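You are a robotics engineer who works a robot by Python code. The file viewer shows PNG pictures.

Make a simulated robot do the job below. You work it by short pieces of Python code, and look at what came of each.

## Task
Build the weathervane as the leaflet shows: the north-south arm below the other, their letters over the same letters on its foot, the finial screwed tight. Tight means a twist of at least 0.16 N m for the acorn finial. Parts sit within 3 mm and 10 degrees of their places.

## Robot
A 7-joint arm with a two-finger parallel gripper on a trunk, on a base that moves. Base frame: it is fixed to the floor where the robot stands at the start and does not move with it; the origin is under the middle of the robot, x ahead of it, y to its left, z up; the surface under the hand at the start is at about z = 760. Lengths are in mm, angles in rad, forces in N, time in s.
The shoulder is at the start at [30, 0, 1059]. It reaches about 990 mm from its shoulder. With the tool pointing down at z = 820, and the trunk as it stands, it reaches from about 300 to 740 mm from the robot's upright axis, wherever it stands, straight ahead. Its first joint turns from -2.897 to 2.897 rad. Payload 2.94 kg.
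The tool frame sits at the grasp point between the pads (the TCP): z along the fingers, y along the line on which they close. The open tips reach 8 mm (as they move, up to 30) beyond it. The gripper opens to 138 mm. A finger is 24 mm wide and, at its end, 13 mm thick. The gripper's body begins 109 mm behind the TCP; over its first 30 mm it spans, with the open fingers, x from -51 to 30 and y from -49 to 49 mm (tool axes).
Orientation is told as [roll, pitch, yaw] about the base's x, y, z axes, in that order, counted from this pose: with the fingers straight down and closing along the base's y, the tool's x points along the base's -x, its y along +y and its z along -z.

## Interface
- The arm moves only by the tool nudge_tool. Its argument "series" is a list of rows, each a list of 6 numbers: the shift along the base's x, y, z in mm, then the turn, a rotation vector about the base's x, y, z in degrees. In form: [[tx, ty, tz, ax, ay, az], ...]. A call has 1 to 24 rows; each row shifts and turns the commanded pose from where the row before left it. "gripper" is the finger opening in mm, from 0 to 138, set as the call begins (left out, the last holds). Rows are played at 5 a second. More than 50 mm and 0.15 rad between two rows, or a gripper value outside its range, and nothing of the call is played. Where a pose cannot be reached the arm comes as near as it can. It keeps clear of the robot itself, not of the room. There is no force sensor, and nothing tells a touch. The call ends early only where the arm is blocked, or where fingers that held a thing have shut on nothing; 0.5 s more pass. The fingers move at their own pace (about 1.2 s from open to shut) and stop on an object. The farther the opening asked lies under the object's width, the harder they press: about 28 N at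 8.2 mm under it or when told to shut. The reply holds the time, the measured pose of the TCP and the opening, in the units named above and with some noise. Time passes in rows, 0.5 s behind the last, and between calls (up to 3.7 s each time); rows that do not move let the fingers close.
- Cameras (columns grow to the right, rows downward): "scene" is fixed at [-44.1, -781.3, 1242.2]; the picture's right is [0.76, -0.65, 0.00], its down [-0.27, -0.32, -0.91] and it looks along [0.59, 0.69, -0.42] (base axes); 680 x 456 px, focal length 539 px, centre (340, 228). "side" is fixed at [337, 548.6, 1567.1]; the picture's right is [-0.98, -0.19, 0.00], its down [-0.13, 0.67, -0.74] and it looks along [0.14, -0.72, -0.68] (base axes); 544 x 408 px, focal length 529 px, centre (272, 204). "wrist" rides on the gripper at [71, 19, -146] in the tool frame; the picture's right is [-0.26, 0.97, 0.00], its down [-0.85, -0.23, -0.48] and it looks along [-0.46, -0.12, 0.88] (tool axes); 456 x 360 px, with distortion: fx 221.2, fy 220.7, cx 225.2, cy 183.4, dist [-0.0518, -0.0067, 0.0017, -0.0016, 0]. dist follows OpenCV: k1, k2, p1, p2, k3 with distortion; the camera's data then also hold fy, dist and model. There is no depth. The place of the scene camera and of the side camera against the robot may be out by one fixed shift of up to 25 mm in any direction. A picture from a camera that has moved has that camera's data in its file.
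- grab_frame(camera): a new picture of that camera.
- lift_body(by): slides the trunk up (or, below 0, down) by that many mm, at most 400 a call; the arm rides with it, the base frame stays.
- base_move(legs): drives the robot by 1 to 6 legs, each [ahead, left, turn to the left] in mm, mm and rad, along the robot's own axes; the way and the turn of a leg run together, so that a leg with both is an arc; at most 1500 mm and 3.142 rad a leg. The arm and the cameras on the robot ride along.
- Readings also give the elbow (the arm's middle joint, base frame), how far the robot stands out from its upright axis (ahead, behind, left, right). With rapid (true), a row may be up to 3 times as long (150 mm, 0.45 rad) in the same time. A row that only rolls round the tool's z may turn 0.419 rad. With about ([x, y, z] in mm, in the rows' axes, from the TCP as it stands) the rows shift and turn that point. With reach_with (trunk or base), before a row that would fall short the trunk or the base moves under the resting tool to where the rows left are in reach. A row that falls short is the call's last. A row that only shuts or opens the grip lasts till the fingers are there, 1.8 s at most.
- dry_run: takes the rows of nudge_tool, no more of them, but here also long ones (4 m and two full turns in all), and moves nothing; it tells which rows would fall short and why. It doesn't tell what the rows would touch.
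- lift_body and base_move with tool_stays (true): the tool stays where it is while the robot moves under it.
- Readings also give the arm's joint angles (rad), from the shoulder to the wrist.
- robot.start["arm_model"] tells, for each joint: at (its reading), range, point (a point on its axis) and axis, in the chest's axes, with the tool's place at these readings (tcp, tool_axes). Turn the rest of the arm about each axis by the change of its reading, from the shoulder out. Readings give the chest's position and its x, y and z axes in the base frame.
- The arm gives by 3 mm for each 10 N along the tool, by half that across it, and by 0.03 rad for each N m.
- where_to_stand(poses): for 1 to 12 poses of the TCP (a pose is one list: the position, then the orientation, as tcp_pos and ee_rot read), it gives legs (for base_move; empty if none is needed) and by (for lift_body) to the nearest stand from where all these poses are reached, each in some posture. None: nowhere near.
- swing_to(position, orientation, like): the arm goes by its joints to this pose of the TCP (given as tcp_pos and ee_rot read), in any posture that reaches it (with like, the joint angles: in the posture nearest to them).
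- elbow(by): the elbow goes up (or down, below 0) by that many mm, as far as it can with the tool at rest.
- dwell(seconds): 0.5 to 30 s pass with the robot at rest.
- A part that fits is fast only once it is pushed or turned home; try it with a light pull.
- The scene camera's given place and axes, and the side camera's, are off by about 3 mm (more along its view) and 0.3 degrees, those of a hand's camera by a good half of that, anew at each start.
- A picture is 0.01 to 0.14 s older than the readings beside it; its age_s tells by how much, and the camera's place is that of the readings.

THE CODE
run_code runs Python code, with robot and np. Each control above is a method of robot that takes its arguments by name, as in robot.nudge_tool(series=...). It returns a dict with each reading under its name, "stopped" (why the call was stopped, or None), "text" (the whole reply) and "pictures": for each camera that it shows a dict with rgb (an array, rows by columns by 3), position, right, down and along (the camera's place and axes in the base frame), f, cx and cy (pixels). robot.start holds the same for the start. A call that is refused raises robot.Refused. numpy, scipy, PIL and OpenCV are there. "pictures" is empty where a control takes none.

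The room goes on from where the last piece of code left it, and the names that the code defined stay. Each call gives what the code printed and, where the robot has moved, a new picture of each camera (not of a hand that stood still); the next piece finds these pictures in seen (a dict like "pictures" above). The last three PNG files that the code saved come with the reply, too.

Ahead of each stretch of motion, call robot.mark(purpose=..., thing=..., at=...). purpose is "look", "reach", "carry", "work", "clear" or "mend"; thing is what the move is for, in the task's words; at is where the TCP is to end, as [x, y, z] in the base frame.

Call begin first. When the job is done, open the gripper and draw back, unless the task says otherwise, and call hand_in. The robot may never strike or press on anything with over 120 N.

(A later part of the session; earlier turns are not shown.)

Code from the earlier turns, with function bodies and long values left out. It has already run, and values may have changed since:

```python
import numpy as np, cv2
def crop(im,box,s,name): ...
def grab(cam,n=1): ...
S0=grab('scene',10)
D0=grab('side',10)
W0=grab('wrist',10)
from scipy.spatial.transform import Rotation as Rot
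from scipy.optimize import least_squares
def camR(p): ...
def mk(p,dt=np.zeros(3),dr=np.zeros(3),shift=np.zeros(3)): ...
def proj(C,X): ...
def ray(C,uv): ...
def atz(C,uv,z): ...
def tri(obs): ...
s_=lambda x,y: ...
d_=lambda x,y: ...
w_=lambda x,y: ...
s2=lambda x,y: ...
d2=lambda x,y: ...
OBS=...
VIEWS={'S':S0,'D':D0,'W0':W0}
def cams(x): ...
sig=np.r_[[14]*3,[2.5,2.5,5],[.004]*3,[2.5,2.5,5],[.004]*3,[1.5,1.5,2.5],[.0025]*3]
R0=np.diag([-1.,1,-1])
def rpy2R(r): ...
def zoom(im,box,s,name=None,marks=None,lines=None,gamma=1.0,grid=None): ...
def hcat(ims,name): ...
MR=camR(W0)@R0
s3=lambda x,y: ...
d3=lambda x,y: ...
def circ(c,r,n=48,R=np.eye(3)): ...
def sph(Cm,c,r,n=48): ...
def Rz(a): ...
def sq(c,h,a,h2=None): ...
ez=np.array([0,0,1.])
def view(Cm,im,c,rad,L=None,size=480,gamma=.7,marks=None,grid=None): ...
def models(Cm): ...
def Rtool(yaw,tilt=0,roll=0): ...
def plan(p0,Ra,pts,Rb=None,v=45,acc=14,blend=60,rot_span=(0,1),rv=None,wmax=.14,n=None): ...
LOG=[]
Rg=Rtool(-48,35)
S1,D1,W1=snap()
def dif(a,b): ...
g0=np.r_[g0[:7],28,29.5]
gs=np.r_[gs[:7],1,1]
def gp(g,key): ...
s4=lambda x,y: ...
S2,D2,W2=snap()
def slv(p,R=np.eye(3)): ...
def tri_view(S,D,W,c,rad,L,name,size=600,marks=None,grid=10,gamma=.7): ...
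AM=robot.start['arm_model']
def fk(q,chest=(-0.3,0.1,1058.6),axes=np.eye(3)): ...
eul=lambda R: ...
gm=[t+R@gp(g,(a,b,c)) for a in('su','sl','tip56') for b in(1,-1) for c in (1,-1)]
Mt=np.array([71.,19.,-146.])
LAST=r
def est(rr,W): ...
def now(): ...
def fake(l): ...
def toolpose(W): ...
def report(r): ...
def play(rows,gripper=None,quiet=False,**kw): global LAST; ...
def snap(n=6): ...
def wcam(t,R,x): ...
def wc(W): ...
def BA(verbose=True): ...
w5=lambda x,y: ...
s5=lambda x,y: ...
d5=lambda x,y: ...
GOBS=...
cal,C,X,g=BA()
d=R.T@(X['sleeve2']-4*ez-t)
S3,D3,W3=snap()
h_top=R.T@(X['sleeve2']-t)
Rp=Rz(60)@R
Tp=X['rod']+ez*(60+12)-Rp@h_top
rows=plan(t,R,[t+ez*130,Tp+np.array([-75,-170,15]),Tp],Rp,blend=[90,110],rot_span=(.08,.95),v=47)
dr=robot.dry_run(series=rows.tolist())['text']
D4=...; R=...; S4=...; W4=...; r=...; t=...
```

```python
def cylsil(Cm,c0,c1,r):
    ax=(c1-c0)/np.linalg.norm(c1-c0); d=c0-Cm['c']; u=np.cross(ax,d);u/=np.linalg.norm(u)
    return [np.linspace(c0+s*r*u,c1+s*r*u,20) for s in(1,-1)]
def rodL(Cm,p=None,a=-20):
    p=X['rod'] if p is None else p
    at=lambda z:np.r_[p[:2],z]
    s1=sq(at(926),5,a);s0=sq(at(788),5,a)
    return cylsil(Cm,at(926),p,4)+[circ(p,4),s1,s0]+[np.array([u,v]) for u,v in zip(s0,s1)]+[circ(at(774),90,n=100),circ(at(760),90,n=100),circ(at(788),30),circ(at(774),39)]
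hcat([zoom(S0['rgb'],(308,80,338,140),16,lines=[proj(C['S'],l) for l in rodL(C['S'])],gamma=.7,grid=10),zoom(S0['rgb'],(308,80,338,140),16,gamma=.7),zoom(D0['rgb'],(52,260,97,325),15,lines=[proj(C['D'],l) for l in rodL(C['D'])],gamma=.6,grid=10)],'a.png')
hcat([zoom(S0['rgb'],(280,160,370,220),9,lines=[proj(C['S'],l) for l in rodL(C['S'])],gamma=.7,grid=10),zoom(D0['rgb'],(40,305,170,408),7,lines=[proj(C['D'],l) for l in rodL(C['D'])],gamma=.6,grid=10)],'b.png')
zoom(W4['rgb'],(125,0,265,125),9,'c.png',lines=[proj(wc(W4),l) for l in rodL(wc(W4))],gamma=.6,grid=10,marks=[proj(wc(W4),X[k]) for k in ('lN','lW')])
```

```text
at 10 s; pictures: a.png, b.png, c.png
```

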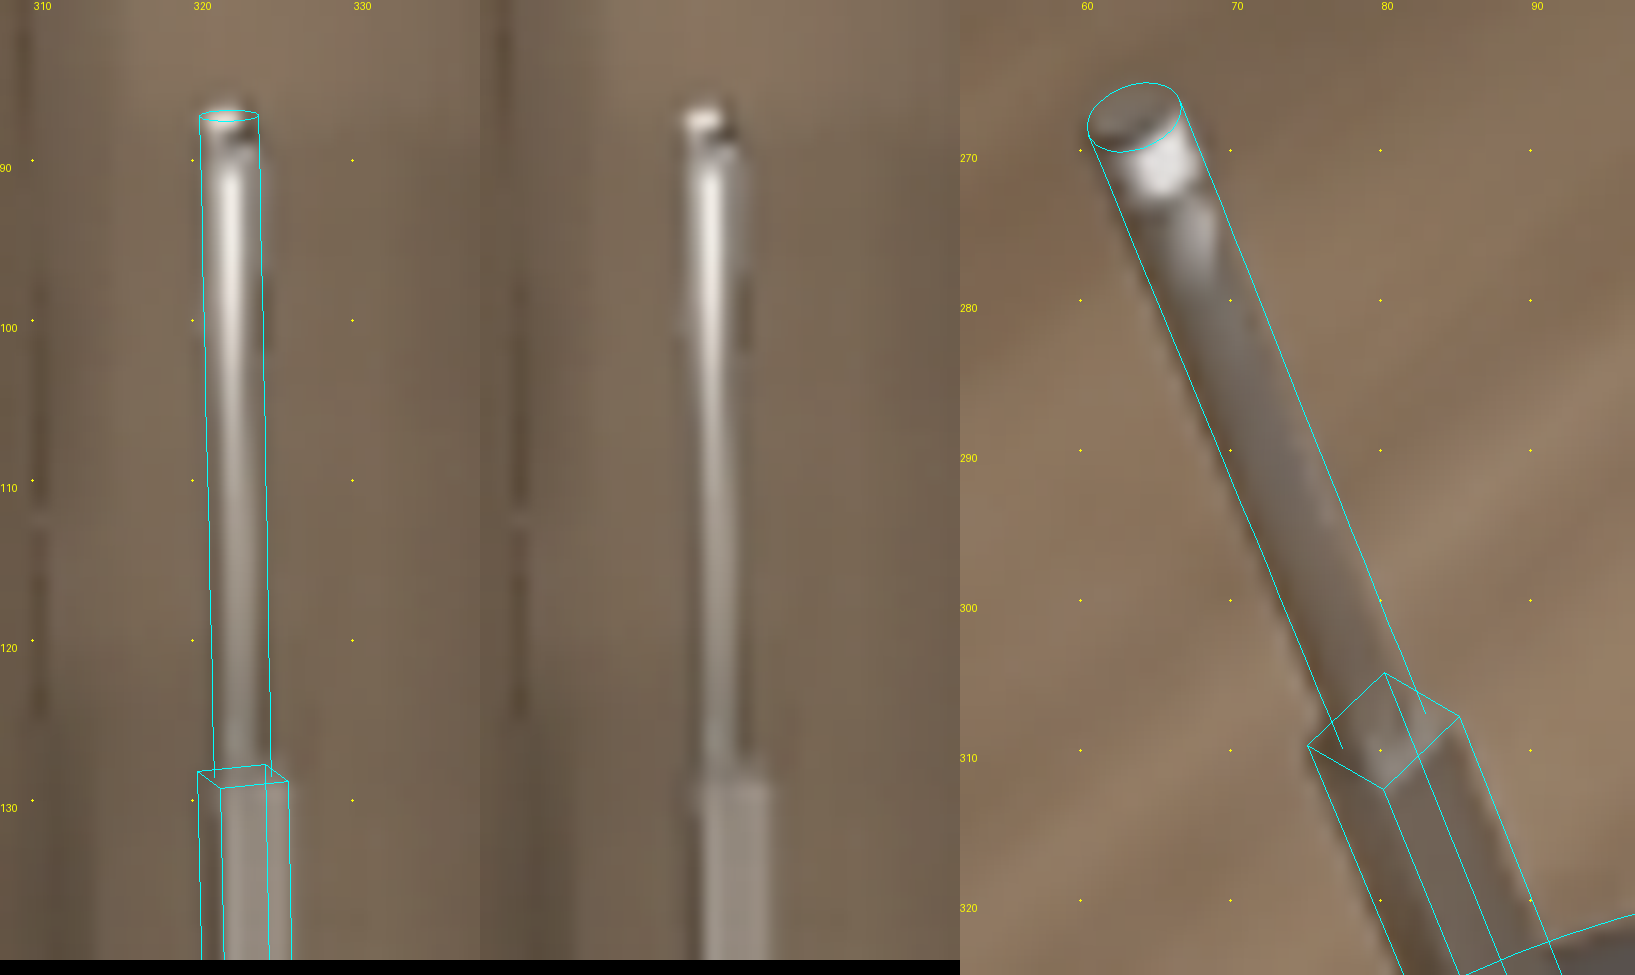

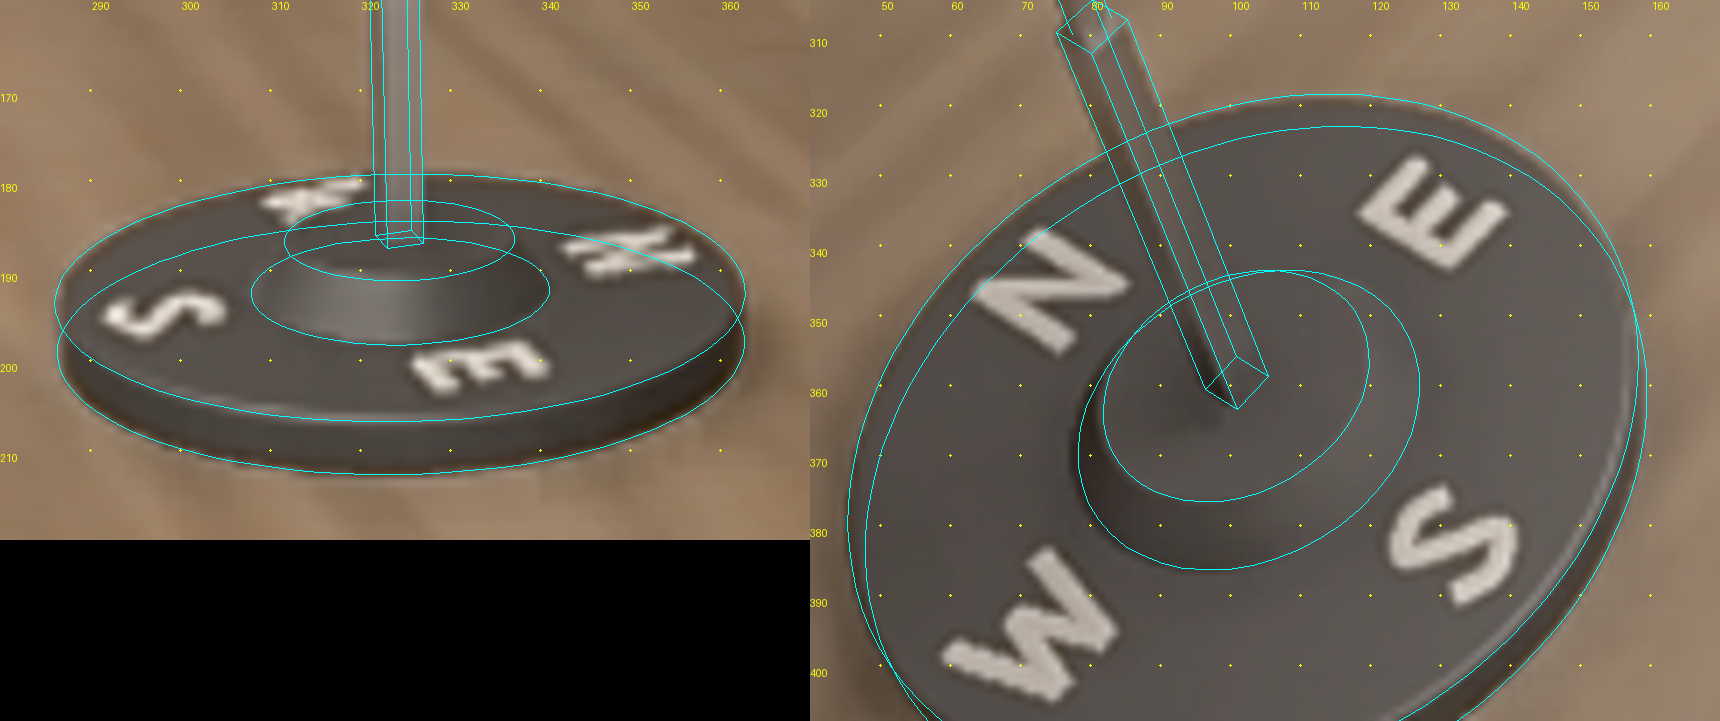

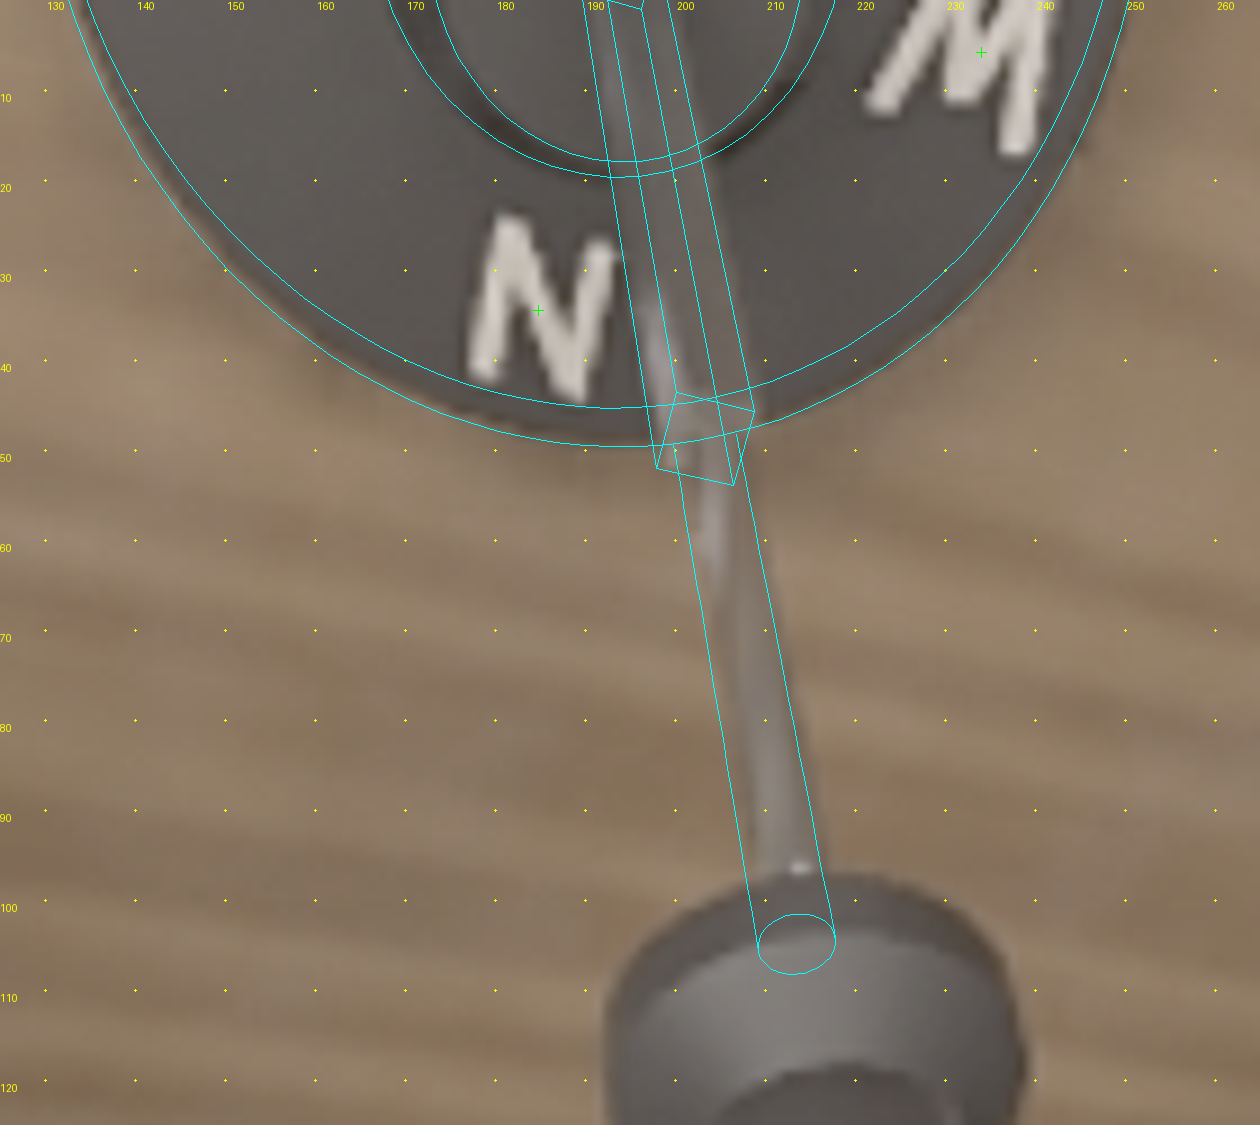

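```python
from scipy.ndimage import map_coordinates, gaussian_filter1d
from scipy.spatial import ConvexHull
def edge_meas(im,uv,nrm,rng=2.5):
    s=np.arange(-rng-1,rng+1.001,.1); P=uv[:,None]+nrm[:,None]*s[None,:,None]
    x0=max(0,int(P[...,0].min())-6);y0=max(0,int(P[...,1].min())-6)
    sub=im[y0:int(P[...,1].max())+7,x0:int(P[...,0].max())+7].astype(float)
    v=np.stack([map_coordinates(sub[...,c],[P[...,1]-.5-y0,P[...,0]-.5-x0],order=3,mode='nearest') for c in range(3)],-1)
    gr=np.linalg.norm(gaussian_filter1d(v,4,axis=1,order=1),axis=-1)*10
    gr=gr[:,10:-10];s=s[10:-10]
    k=(gr*np.exp(-.5*(s/(rng*.9))**2)).argmax(1)
    out=np.zeros(len(uv));st=np.zeros(len(uv))
    for i,j in enumerate(k):
        while 0<j<len(s)-1 and max(gr[i,j-1],gr[i,j+1])>gr[i,j]: j+=1 if gr[i,j+1]>gr[i,j-1] else -1
        if 0<j<len(s)-1:
            a,b,c=gr[i,j-1:j+2]; out[i]=s[j]+.1*.5*(a-c)/(a-2*b+c-1e-9); st[i]=b
    ok=(uv[:,0]>2)&(uv[:,1]>2)&(uv[:,0]<im.shape[1]-2)&(uv[:,1]<im.shape[0]-2)
    return out,st*ok
def samples(Cm,pts,kind,step=1.):
    uv=proj(Cm,pts)
    if kind=='hull': h=ConvexHull(uv).vertices; I=h;J=np.roll(h,-1)
    else: I=np.arange(len(uv)-1);J=I+1
    ln=np.linalg.norm(uv[J]-uv[I],axis=1);cs=np.r_[0,np.cumsum(ln)];ss=np.arange(step/2,cs[-1],step)
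    k=np.searchsorted(cs,ss)-1;fr=(ss-cs[k])/ln[k];tg=(uv[J]-uv[I])[k]/ln[k,None]
    return I[k],J[k],fr,np.c_[tg[:,1],-tg[:,0]]
def efit(items,p0,prior,it=4,rng=2.5,thr=4,ret=False):
    """items: (cam, image, f(p,cam)->3D pts, kind, mask(uv,normal))"""
    p0=np.array(p0,float);p=p0.copy();prior=np.array(prior,float)
    for n in range(it):
        M=[]
        for Cm,im,fn,kind,mask in items:
            pts=fn(p,Cm);I,J,fr,nr=samples(Cm,pts,kind);uv=proj(Cm,pts);u=uv[I]*(1-fr[:,None])+uv[J]*fr[:,None]
            o,st=edge_meas(im,u,nr,rng if n<it-2 else 1.5);ok=st>thr
            if mask is not None: ok&=mask(u,nr)
            M.append((Cm,fn,I[ok],J[ok],fr[ok],nr[ok],(u+nr*o[:,None])[ok],np.minimum(1,st[ok]/15)))
        def f(q):
            r=[(q-p0)/prior]
            for Cm,fn,I,J,fr,nr,e,w in M:
                uv=proj(Cm,fn(q,Cm));u=uv[I]*(1-fr[:,None])+uv[J]*fr[:,None];r.append(((u-e)*nr).sum(1)*w/.25)
            return np.concatenate(r)
        s=least_squares(f,p,loss='cauchy',f_scale=3 if n<it-2 else 1.5,x_scale=prior);p=s.x
    global EP; EP=[(m[0],m[6]) for m in M]
    if ret: print(' n',[len(m[2]) for m in M],'mad px',round(np.median(np.abs(s.fun[len(p):]))*.25,2),'sd',np.sqrt(np.diag(np.linalg.inv(s.jac.T@s.jac))))
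    return p
foot=lambda p,Cm:np.vstack([circ(p[:3],p[3]-.8,200),circ(p[:3]-ez,p[3],200),circ(p[:3]-14*ez,p[3],200)])
pf=efit([(C['S'],S0['rgb'],foot,'hull',None),(C['D'],D0['rgb'],foot,'hull',None)],np.r_[X['rod'][:2],774,90],[3,3,3,2],ret=True);print('foot',pf)
def rodside(i,z0=935,z1=1008): return lambda p,Cm:cylsil(Cm,np.r_[p[:2],z0],np.r_[p[:2],z1],p[2])[i]
for k,v,Cm in(('S',S0,C['S']),('D',D0,C['D']),('W',W4,wc(W4))):
    print(k,efit([(Cm,v['rgb'],rodside(i),'line',None) for i in(0,1)],np.r_[X['rod'][:2],4],[2,2,.5],rng=1.5,thr=3,ret=True))
base=lambda p,Cm:np.vstack([circ(p[:3],p[3],100),circ(p[:3]+5*ez,p[3],100),circ(p[:3]+14*ez,12,100)])
t,R=now();b0=t+R@h_top-59.5*ez;print('pred',b0)
its=[(C['S'],S4['rgb'],base,'hull',lambda u,n:n[:,1]>-.75),(C['D'],D4['rgb'],base,'hull',lambda u,n:n@[.4,.9]>-.3)]
pb=efit(its,np.r_[b0,21],[3,3,3,1],ret=True);print('sleeve base',pb)
tri_view(S4,D4,W4,pb[:3],35,[circ(pb[:3],pb[3]),circ(pb[:3]+5*ez,pb[3])],'a.png')
```

```text
n [182, 245] mad px 0.11 sd [0.05 0.05 0.06 0.03]
foot [691.21 152.07 773.54  90.08]
 n [33, 33] mad px 0.05 sd [1.25 1.57 0.07]
S [690.39 151.62   1.8 ]
 n [35, 35] mad px 0.11 sd [1.43 1.59 0.06]
D [691.22 152.1    3.68]
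 n [46, 39] mad px 0.23 sd [1.99 0.19 0.08]
W [690.51 152.9    3.76]
pred [ 692.3   150.63 1027.72]
 n [38, 55] mad px 0.16 sd [0.14 0.16 0.14 0.11]
sleeve base [ 693.58  150.04 1027.36   21.03]
at 10 s; pictures: a.png
```

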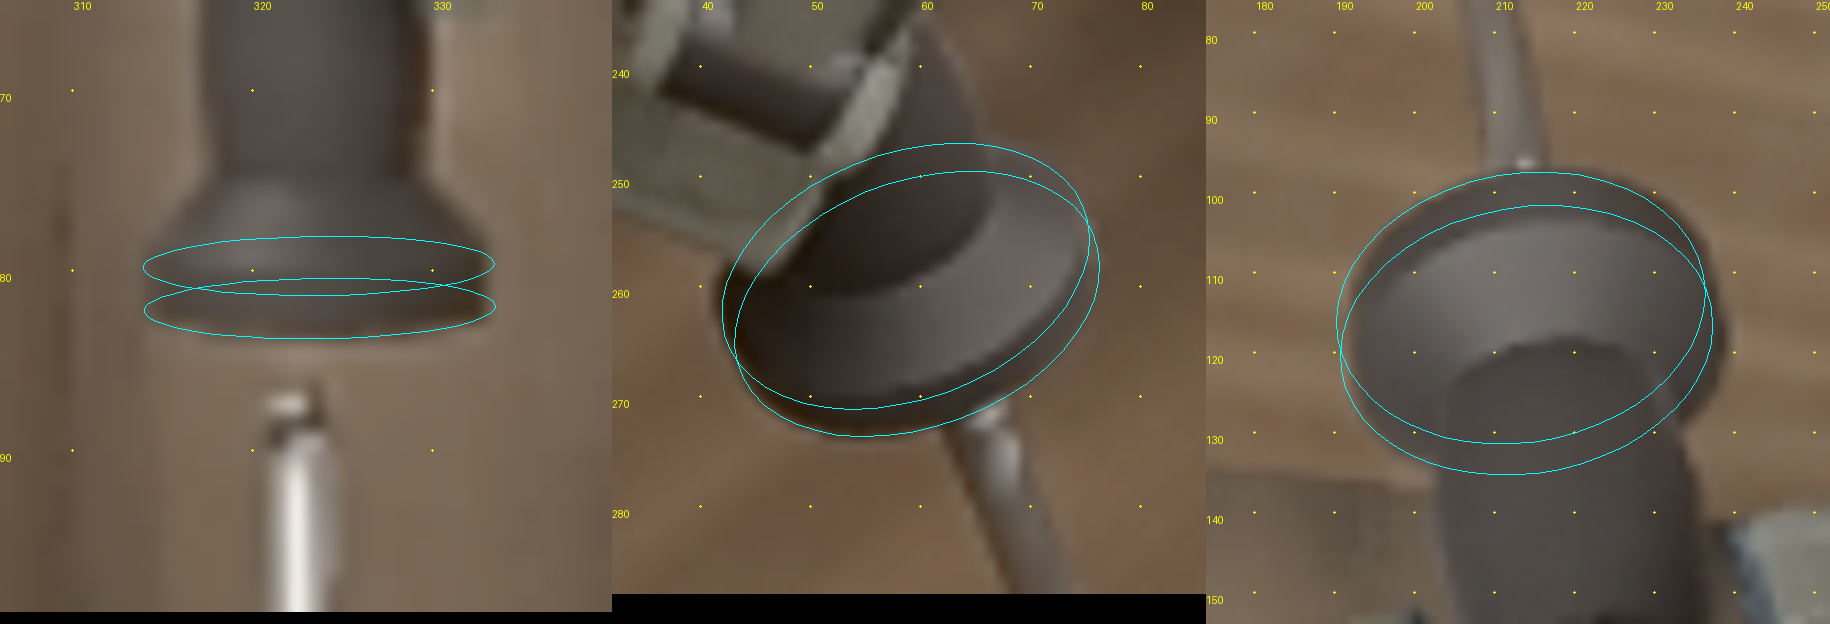

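```python
ROD=np.array([691.3,152.0]); at=lambda z:np.r_[ROD,z]
t,R=now(); hb=R.T@(pb[:3]-t)
rows=plan(t,R,[at(1021)-Rp@hb,at(931)-Rp@hb],Rp,v=22,acc=7,blend=3,rot_span=(0,.07))
r=play(rows)
S5,D5,W5=snap(); t,R=now(); b0=t+R@hb; print(b0)
its=[(C['S'],S5['rgb'],base,'hull',lambda u,n:n[:,1]>-.75),(C['D'],D5['rgb'],base,'hull',lambda u,n:n@[.4,.9]>-.3)]
pb=efit(its,np.r_[b0,21],[3,3,3,1],ret=True);print('sleeve base',pb)
tri_view(S5,D5,W5,pb[:3]+20*ez,60,lambda cm:[circ(pb[:3],pb[3]),circ(pb[:3]+5*ez,pb[3]),circ(pb[:3]+60*ez,17)]+rodL(cm,at(1016.5))[:9],'a.png')
```

```text
rows 7 t 11.5 est [680.6  152.71 998.95] [ -0.52 -35.08  12.22] read [680.1, 153.1, 999.1] fk [680.51 152.93 999.31] w 33.2 q [-0.482, 0.48, -0.323, 1.628, 0.284, 0.452, -0.188] chest [-0.2, 0.1, 1058.8] stop None
[688.45 152.68 932.15]
 n [35, 52] mad px 0.15 sd [0.14 0.15 0.22 0.09]
sleeve base [687.76 153.33 931.88  20.81]
at 11 s; pictures: scene, wrist, side, a.png
```

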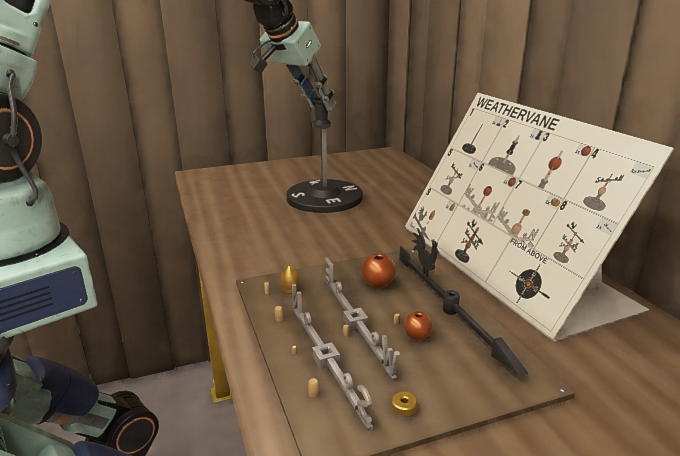

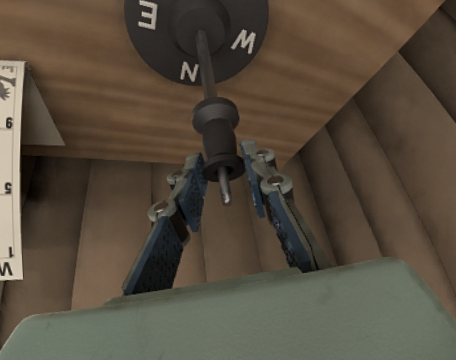

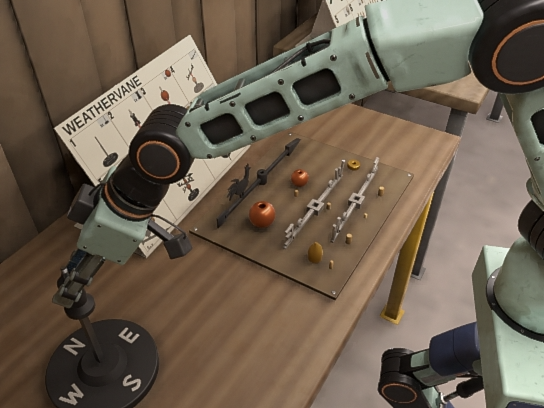

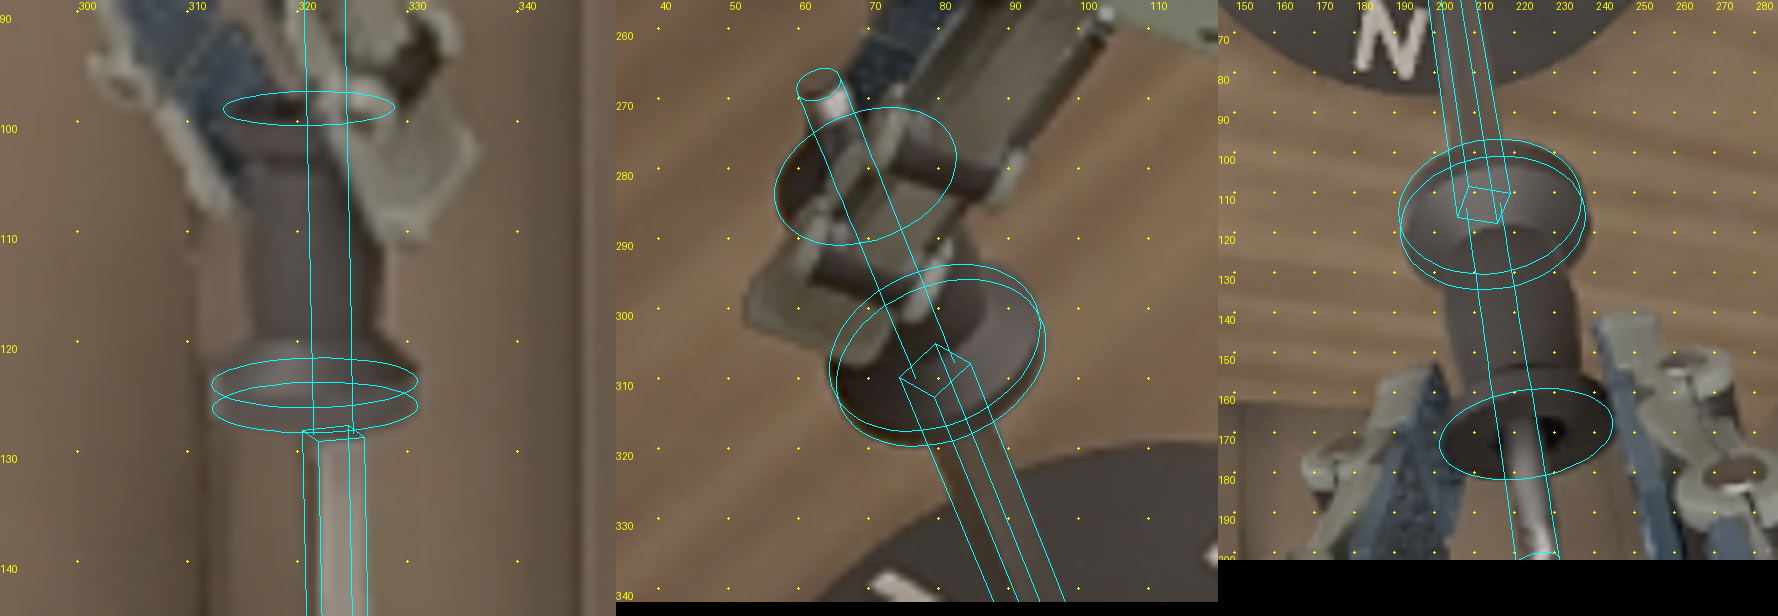

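```python
ct=np.array([393.74,-438.97,881.64])+np.array([367.55,-473.88,835.98])-np.array([393.08,-439.48,882.88])+[0,-.3,-.3]
cR=Rg@(Rot.from_euler('xyz',[0.01,-34.89,-47.8],degrees=True).as_matrix()@R0).T@Rg
def adv(ct,cR,rows):
    for w in rows: ct=ct+w[:3]; cR=Rot.from_rotvec(np.radians(w[3:])).as_matrix()@cR
    return ct,cR
for ch,rr in LOG[2:]:
    ct,cR=adv(ct,cR,ch); a,b=fk(rr['joint angles'],rr['chest position'],rr['chest axes']); print('cmd',ct,eul(cR),'fk-cmd',a-ct,eul(b)-eul(cR),'read-cmd',rr['tcp_pos']-ct)
CMD=(ct,cR)
def report(r):
    t,R=now()
    print('t',r['time'],'cmd',CMD[0],eul(CMD[1]),'est-cmd',t-CMD[0],np.degrees(Rot.from_matrix(R@CMD[1].T).as_rotvec()),'w',r['width'],'q',r['joint angles'],'chest',r['chest position'],'stop',r['stopped'])
def play(rows,gripper=None,quiet=False,**kw):
    global LAST,CMD
    rows=np.asarray(rows,float); k=int(np.ceil(len(rows)/24))
    if gripper is not None: kw['gripper']=gripper
    for ch in np.array_split(rows,k):
        r=robot.nudge_tool(series=np.round(ch,4).tolist(),**kw); LAST=r; CMD=adv(*CMD,ch); LOG.append((ch,r,CMD))
        if r['stopped']: print('STOPPED',r['text']); CMD=now(); break
    if not quiet: print('rows',len(rows),end=' '); report(r)
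    return r
Z=np.zeros((1,6))
ct,cR=CMD; hb=cR.T@(pb[:3]-ct)
rows=np.vstack([plan(ct,cR,[at(929)-Rp@hb],Rp,v=3,acc=3),plan(at(929),Rp,[at(915)],v=4,acc=2)])
print(rows)
r=play(rows)
def sleeve_check():
    global pb,S5,D5,W5
    S5,D5,W5=snap(); t,R=now(); b0=t+R@hb; print(b0)
    its=[(C['S'],S5['rgb'],base,'hull',lambda u,n:n[:,1]>-.75),(C['D'],D5['rgb'],base,'hull',lambda u,n:n@[.4,.9]>-.3)]
    pb=efit(its,np.r_[b0,21],[3,3,3,1],ret=True);print('sleeve base',pb)
    tri_view(S5,D5,W5,pb[:3]+20*ez,60,lambda cm:[circ(pb[:3],pb[3]),circ(pb[:3]+5*ez,pb[3]),circ(pb[:3]+60*ez,17)]+rodL(cm,at(1016.5))[:9],'a.png')
sleeve_check()
```

```text
cmd [ 367.46 -474.34  834.44] [ -0.01 -35.11 -48.2 ] fk-cmd [ 0.7   0.26 -0.08] [-0.1  -0.    0.21] read-cmd [-0.46 -0.46 -0.04]
cmd [ 683.56  150.47 1095.46] [ -0.01 -35.11  11.8 ] fk-cmd [ 2.19 -0.81 -2.05] [ 0.35  0.01 -0.08] read-cmd [ 2.94 -1.57 -0.86]
cmd [681.13 152.92 999.08] [ -0.55 -35.15  12.13] fk-cmd [-0.61  0.01  0.22] [0.04 0.01 0.1 ] read-cmd [-1.03  0.18  0.02]
[[ 1.81 -0.85 -1.44  0.15  0.03  0.05]
 [ 1.81 -0.85 -1.44  0.15  0.03  0.05]
 [ 0.    0.   -1.75  0.    0.    0.  ]
 [ 0.    0.   -3.5   0.    0.    0.  ]
 [ 0.    0.   -3.5   0.    0.    0.  ]
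 [ 0.    0.   -3.5   0.    0.    0.  ]
 [ 0.    0.   -1.75  0.    0.    0.  ]]
rows 7 t 13.1 cmd [684.74 151.22 982.21] [ -0.16 -35.16  12.01] est-cmd [ 0.87 -0.05  0.17] [-0.27  0.09 -0.05] w 33.2 q [-0.459, 0.51, -0.302, 1.63, 0.3, 0.422, -0.206] chest [-0.2, 0.2, 1058.7] stop None
[692.07 151.63 915.16]
 n [36, 52] mad px 0.11 sd [0.12 0.12 0.14 0.08]
sleeve base [691.28 151.73 916.34  20.95]
at 13 s; pictures: scene, wrist, side, a.png
```

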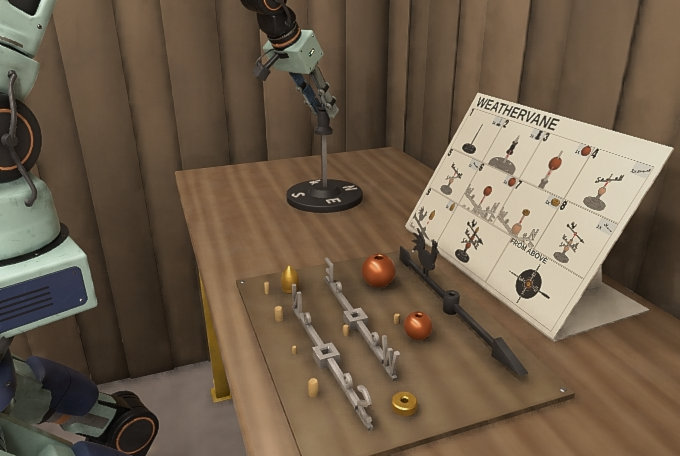

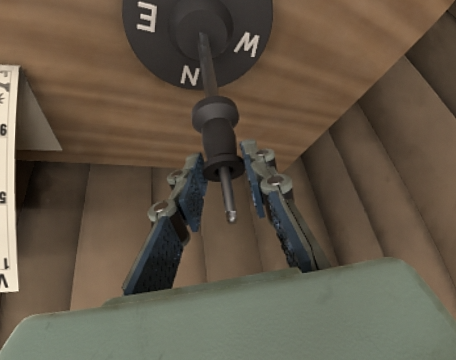

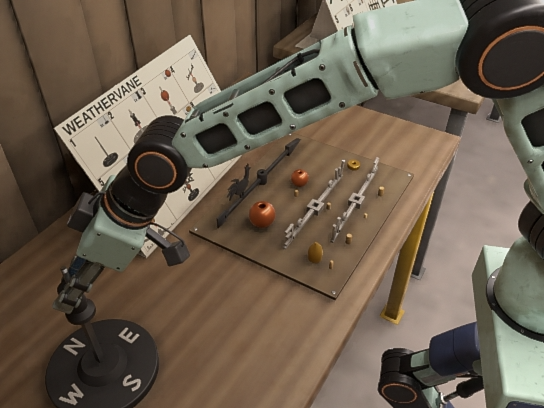

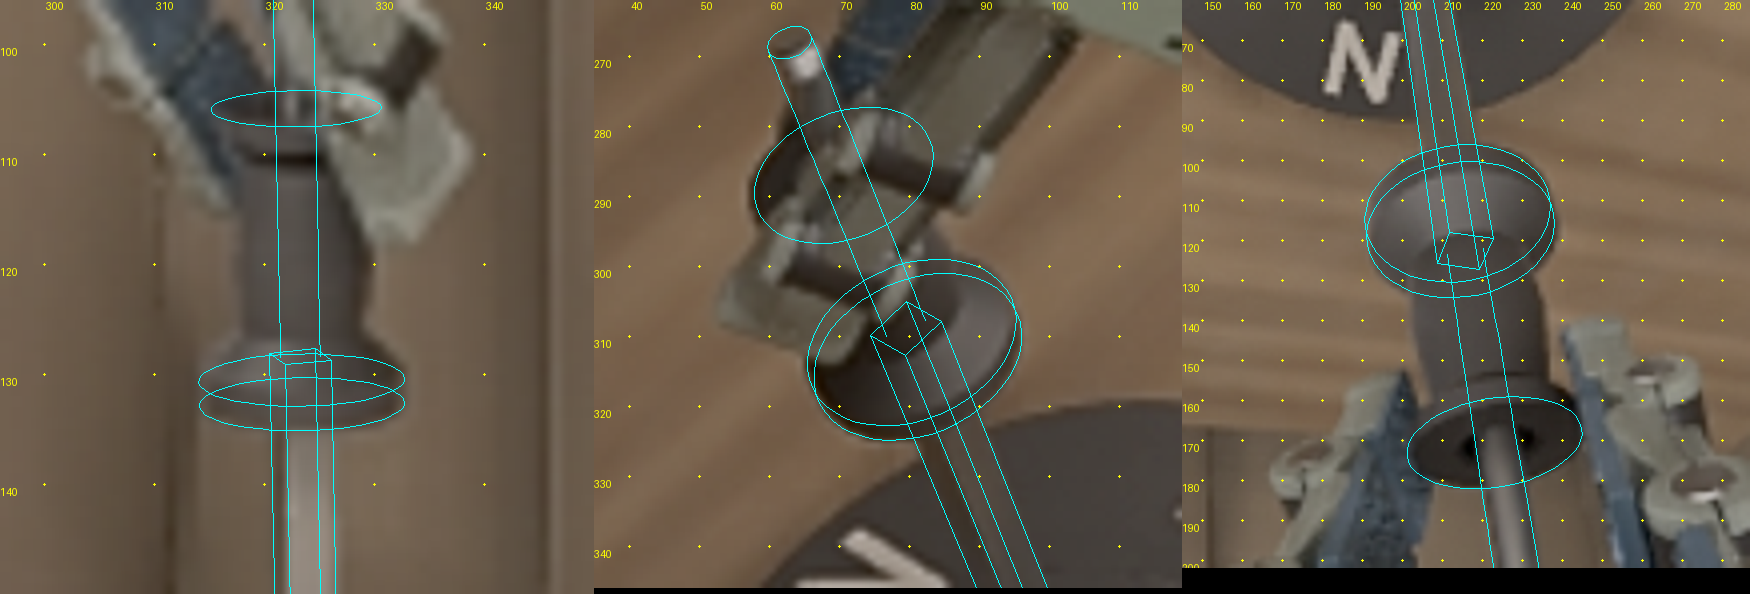

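```python
ct,cR=CMD
r=play(plan(ct,cR,[ct+[0,.2,787.6-916]],v=16,acc=4))
sleeve_check()
```

```text
rows 12 t 15.8 cmd [684.74 151.42 853.81] [ -0.16 -35.16  12.01] est-cmd [-1.59 -0.21  1.25] [-0.19 -0.21  0.05] w 33.2 q [-0.325, 0.693, -0.12, 1.721, 0.36, 0.124, -0.297] chest [-1.4, 0.1, 1058.1] stop None
[689.95 151.77 787.87]
 n [27, 36] mad px 0.13 sd [0.2  0.15 0.2  0.14]
sleeve base [692.94 149.94 786.01  21.18]
at 16 s; pictures: scene, wrist, side, a.png
```

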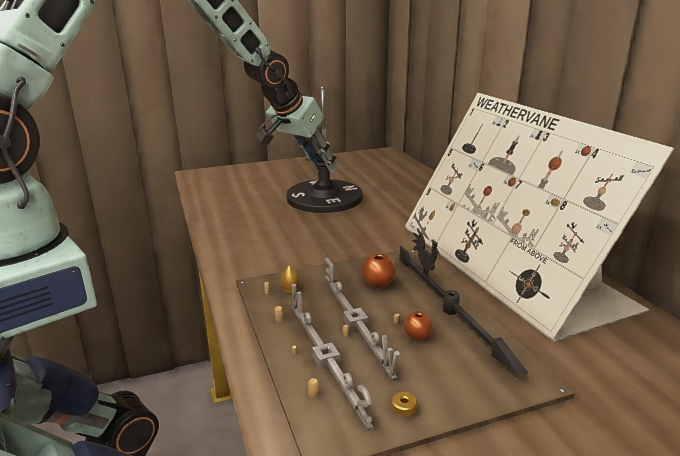

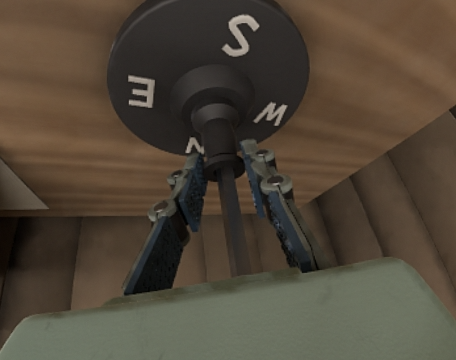

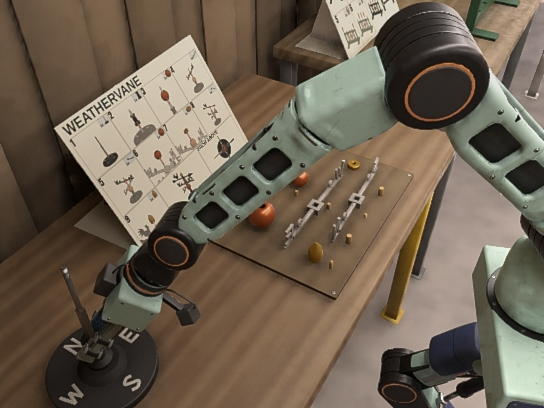

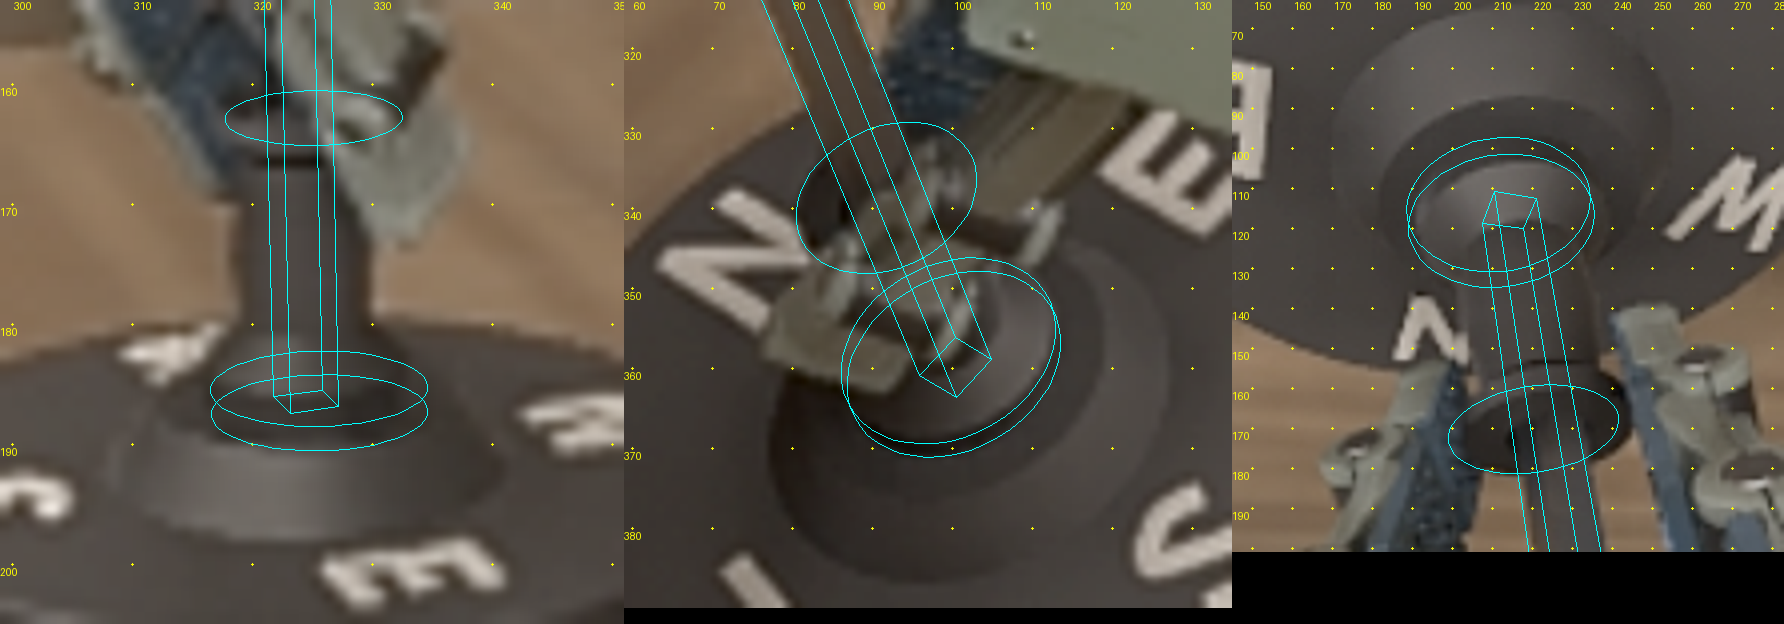

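```python
def unit(a): return np.array([np.cos(np.radians(a)),np.sin(np.radians(a)),0])
def soft(rows):
    """spread the last row so that the hand arrives gently"""
    return np.vstack([rows[:-1],rows[-1]*.75,rows[-1]*.25])
ct,cR=CMD
Rg=Rtool(-24,35); Tg=X['big']-Rg[:,2]*15; pre=Tg-Rg[:,2]*25+ez*15
rows=np.vstack([Z,soft(plan(ct,cR,[ct-unit(12)*100+ez*55,pre-unit(-24)*25+ez*75,pre],Rg,blend=[50,45],rot_span=(.15,.85),acc=12))])
dr=robot.dry_run(series=rows.tolist())['text'];print(len(rows),dr)
if 'every row' in dr:
    robot.mark(purpose='clear',thing='black sleeve',at=(ct+rows[:4,:3].sum(0)).round(1).tolist())
    play(rows[:1],gripper=76)
    robot.mark(purpose='reach',thing='large ball',at=Tg.round(1).tolist())
    play(rows[1:])
    S6,D6,W6=snap()
    ball=lambda p,Cm:sph(Cm,p[:3],p[3],100)
    tri_view(S6,D6,W6,X['big'],60,lambda cm:[sph(cm,X['big'],27.5),circ(X['big']+26*ez,8)],'a.png')
    pf=efit([(C['S'],S6['rgb'],foot,'hull',None),(C['D'],D6['rgb'],foot,'hull',None)],np.r_[ROD,774,90],[3,3,3,2],ret=True);print('foot',pf)
    hcat([view(C[k],v['rgb'],at(820),60,slv(at(847.5)),size=700,gamma=.6) for k,v in(('S',S6),('D',D6))],'b.png')
```

```text
17 every row is in reach
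rows 1 t 16.8 cmd [684.74 151.42 853.81] [ -0.16 -35.16  12.01] est-cmd [ 0.63 -1.24 -1.92] [ 0.11  0.19 -0.08] w 75.7 q [-0.314, 0.7, -0.11, 1.716, 0.361, 0.126, -0.298] chest [0.4, -0.5, 1059.4] stop None
rows 16 t 20.3 cmd [ 479.75 -217.38  840.74] [ -0. -35. -24.] est-cmd [-2.07 -0.9   0.73] [ 0.17  0.11 -0.24] w 75.7 q [0.63, 0.421, 0.178, 2.332, 0.154, -0.215, -0.227] chest [0.4, -0.5, 1059.5] stop None
 n [144, 244] mad px 0.11 sd [0.06 0.06 0.08 0.03]
foot [691.24 152.02 773.49  90.06]
at 20 s; pictures: scene, wrist, side, a.png, b.png
```

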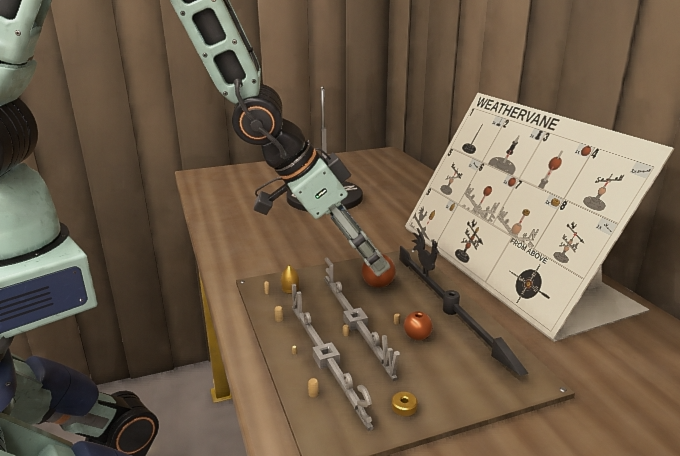

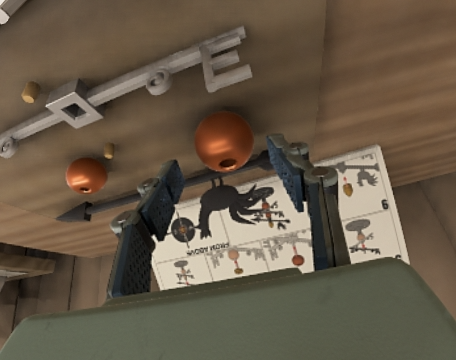

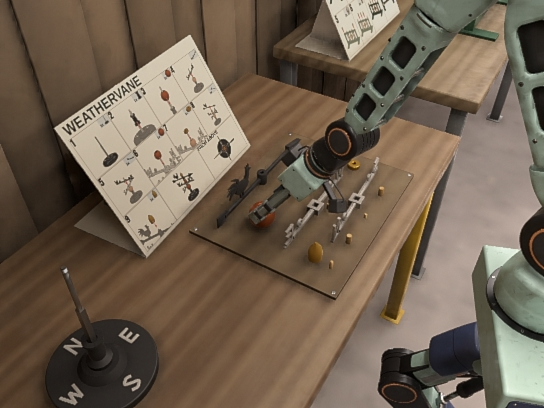

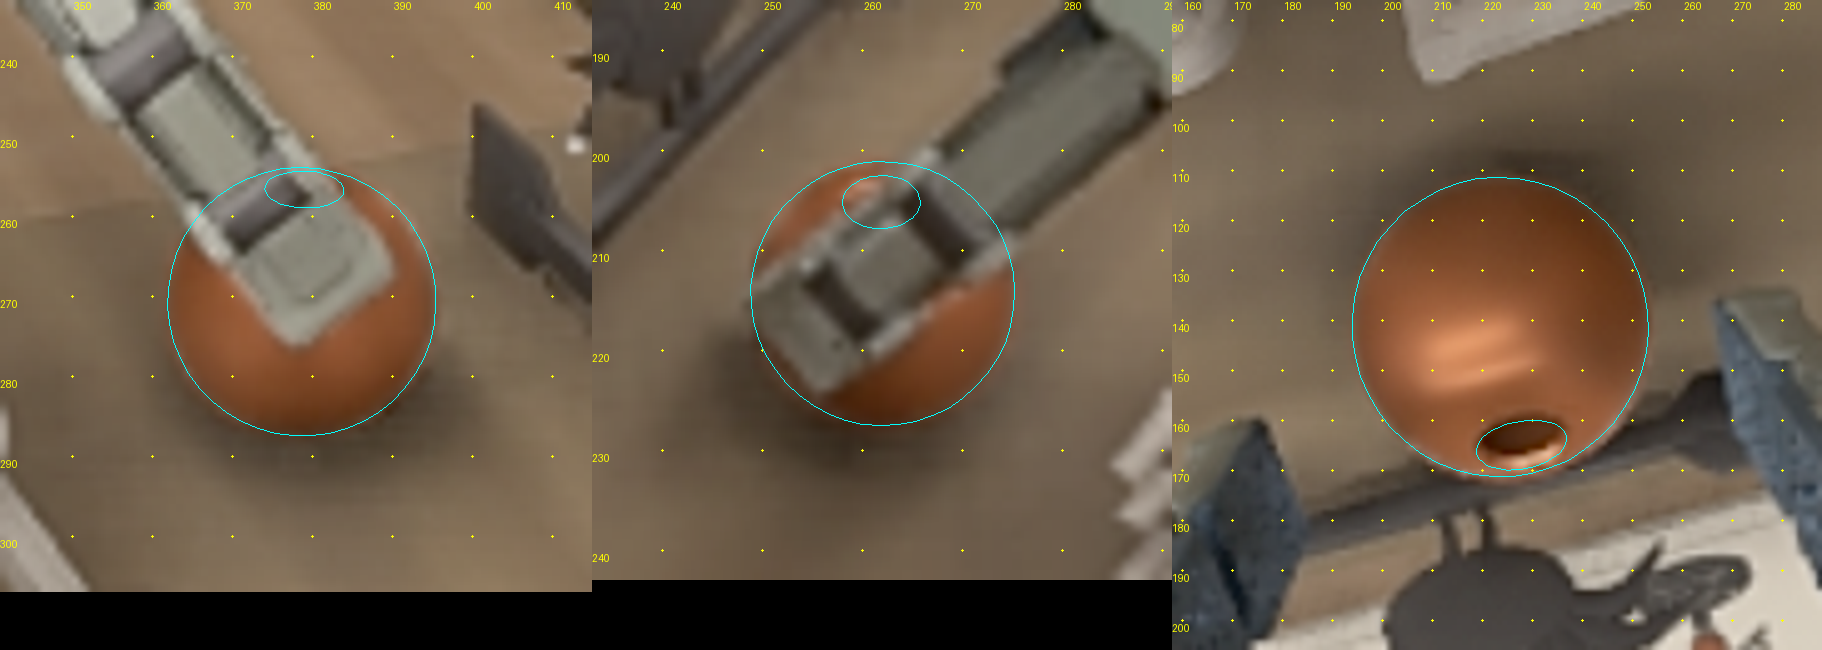

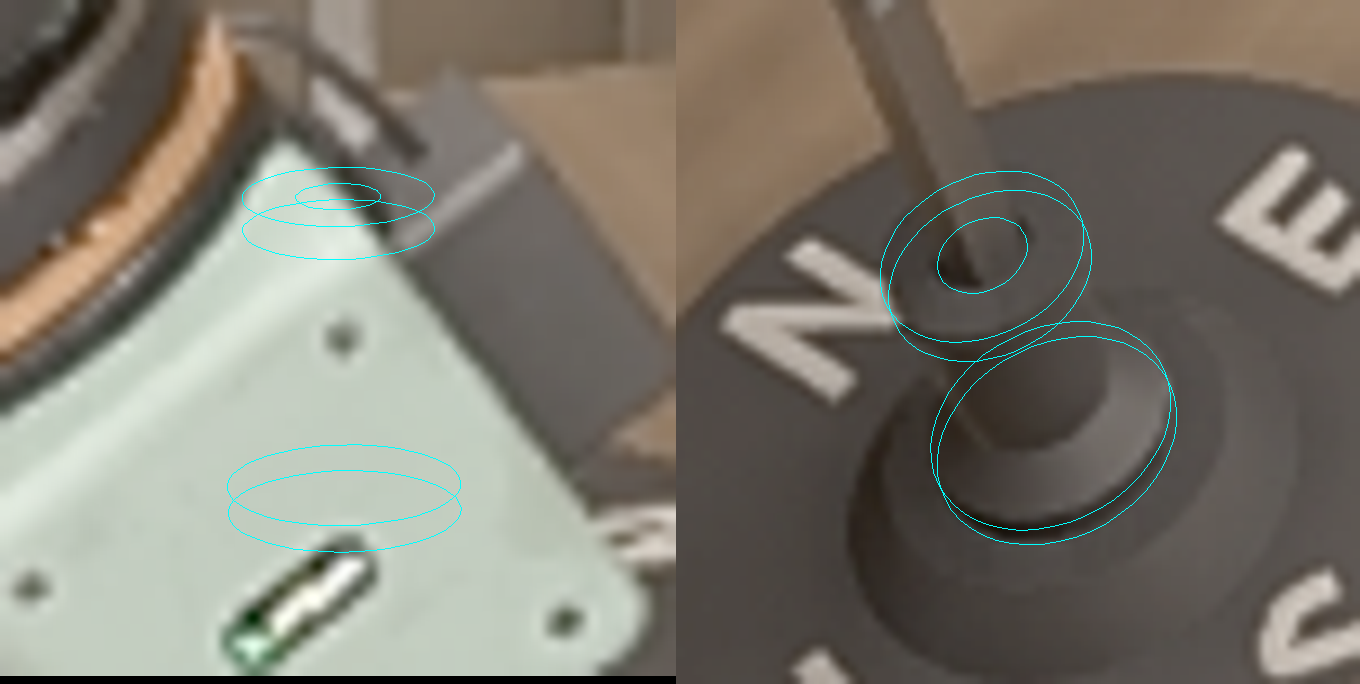

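```python
ct,cR=CMD
play(plan(ct,cR,[Tg],v=16,acc=6))
S7,D7,W7=snap(); t,R=now()
CT=wcam(np.zeros(3),np.eye(3),cal)   # wrist camera in the tool frame
pw=efit([(CT,W7['rgb'],ball,'hull',None)],np.r_[R.T@(X['big']-t),27.5],[1,1,1,.5],ret=True);print(pw,R.T@(X['big']-t))
tri_view(S7,D7,W7,X['big'],60,lambda cm:[sph(cm,t+R@pw[:3],pw[3]),circ(t+R@pw[:3]+26*ez,8)],'a.png')
```

```text
rows 5 t 21.8 cmd [ 492.85 -223.21  805.27] [ -0. -35. -24.] est-cmd [-0.46  0.4   0.65] [ 0.15  0.07 -0.21] w 75.7 q [0.609, 0.546, 0.166, 2.279, 0.152, -0.29, -0.23] chest [0.3, -0.5, 1059.4] stop None
 n [208] mad px 0.2 sd [0.51 0.15 1.17 0.2 ]
[-1.09  0.05 15.27 28.03] [-0.14 -0.17 15.87]
at 22 s; pictures: scene, wrist, side, a.png
```

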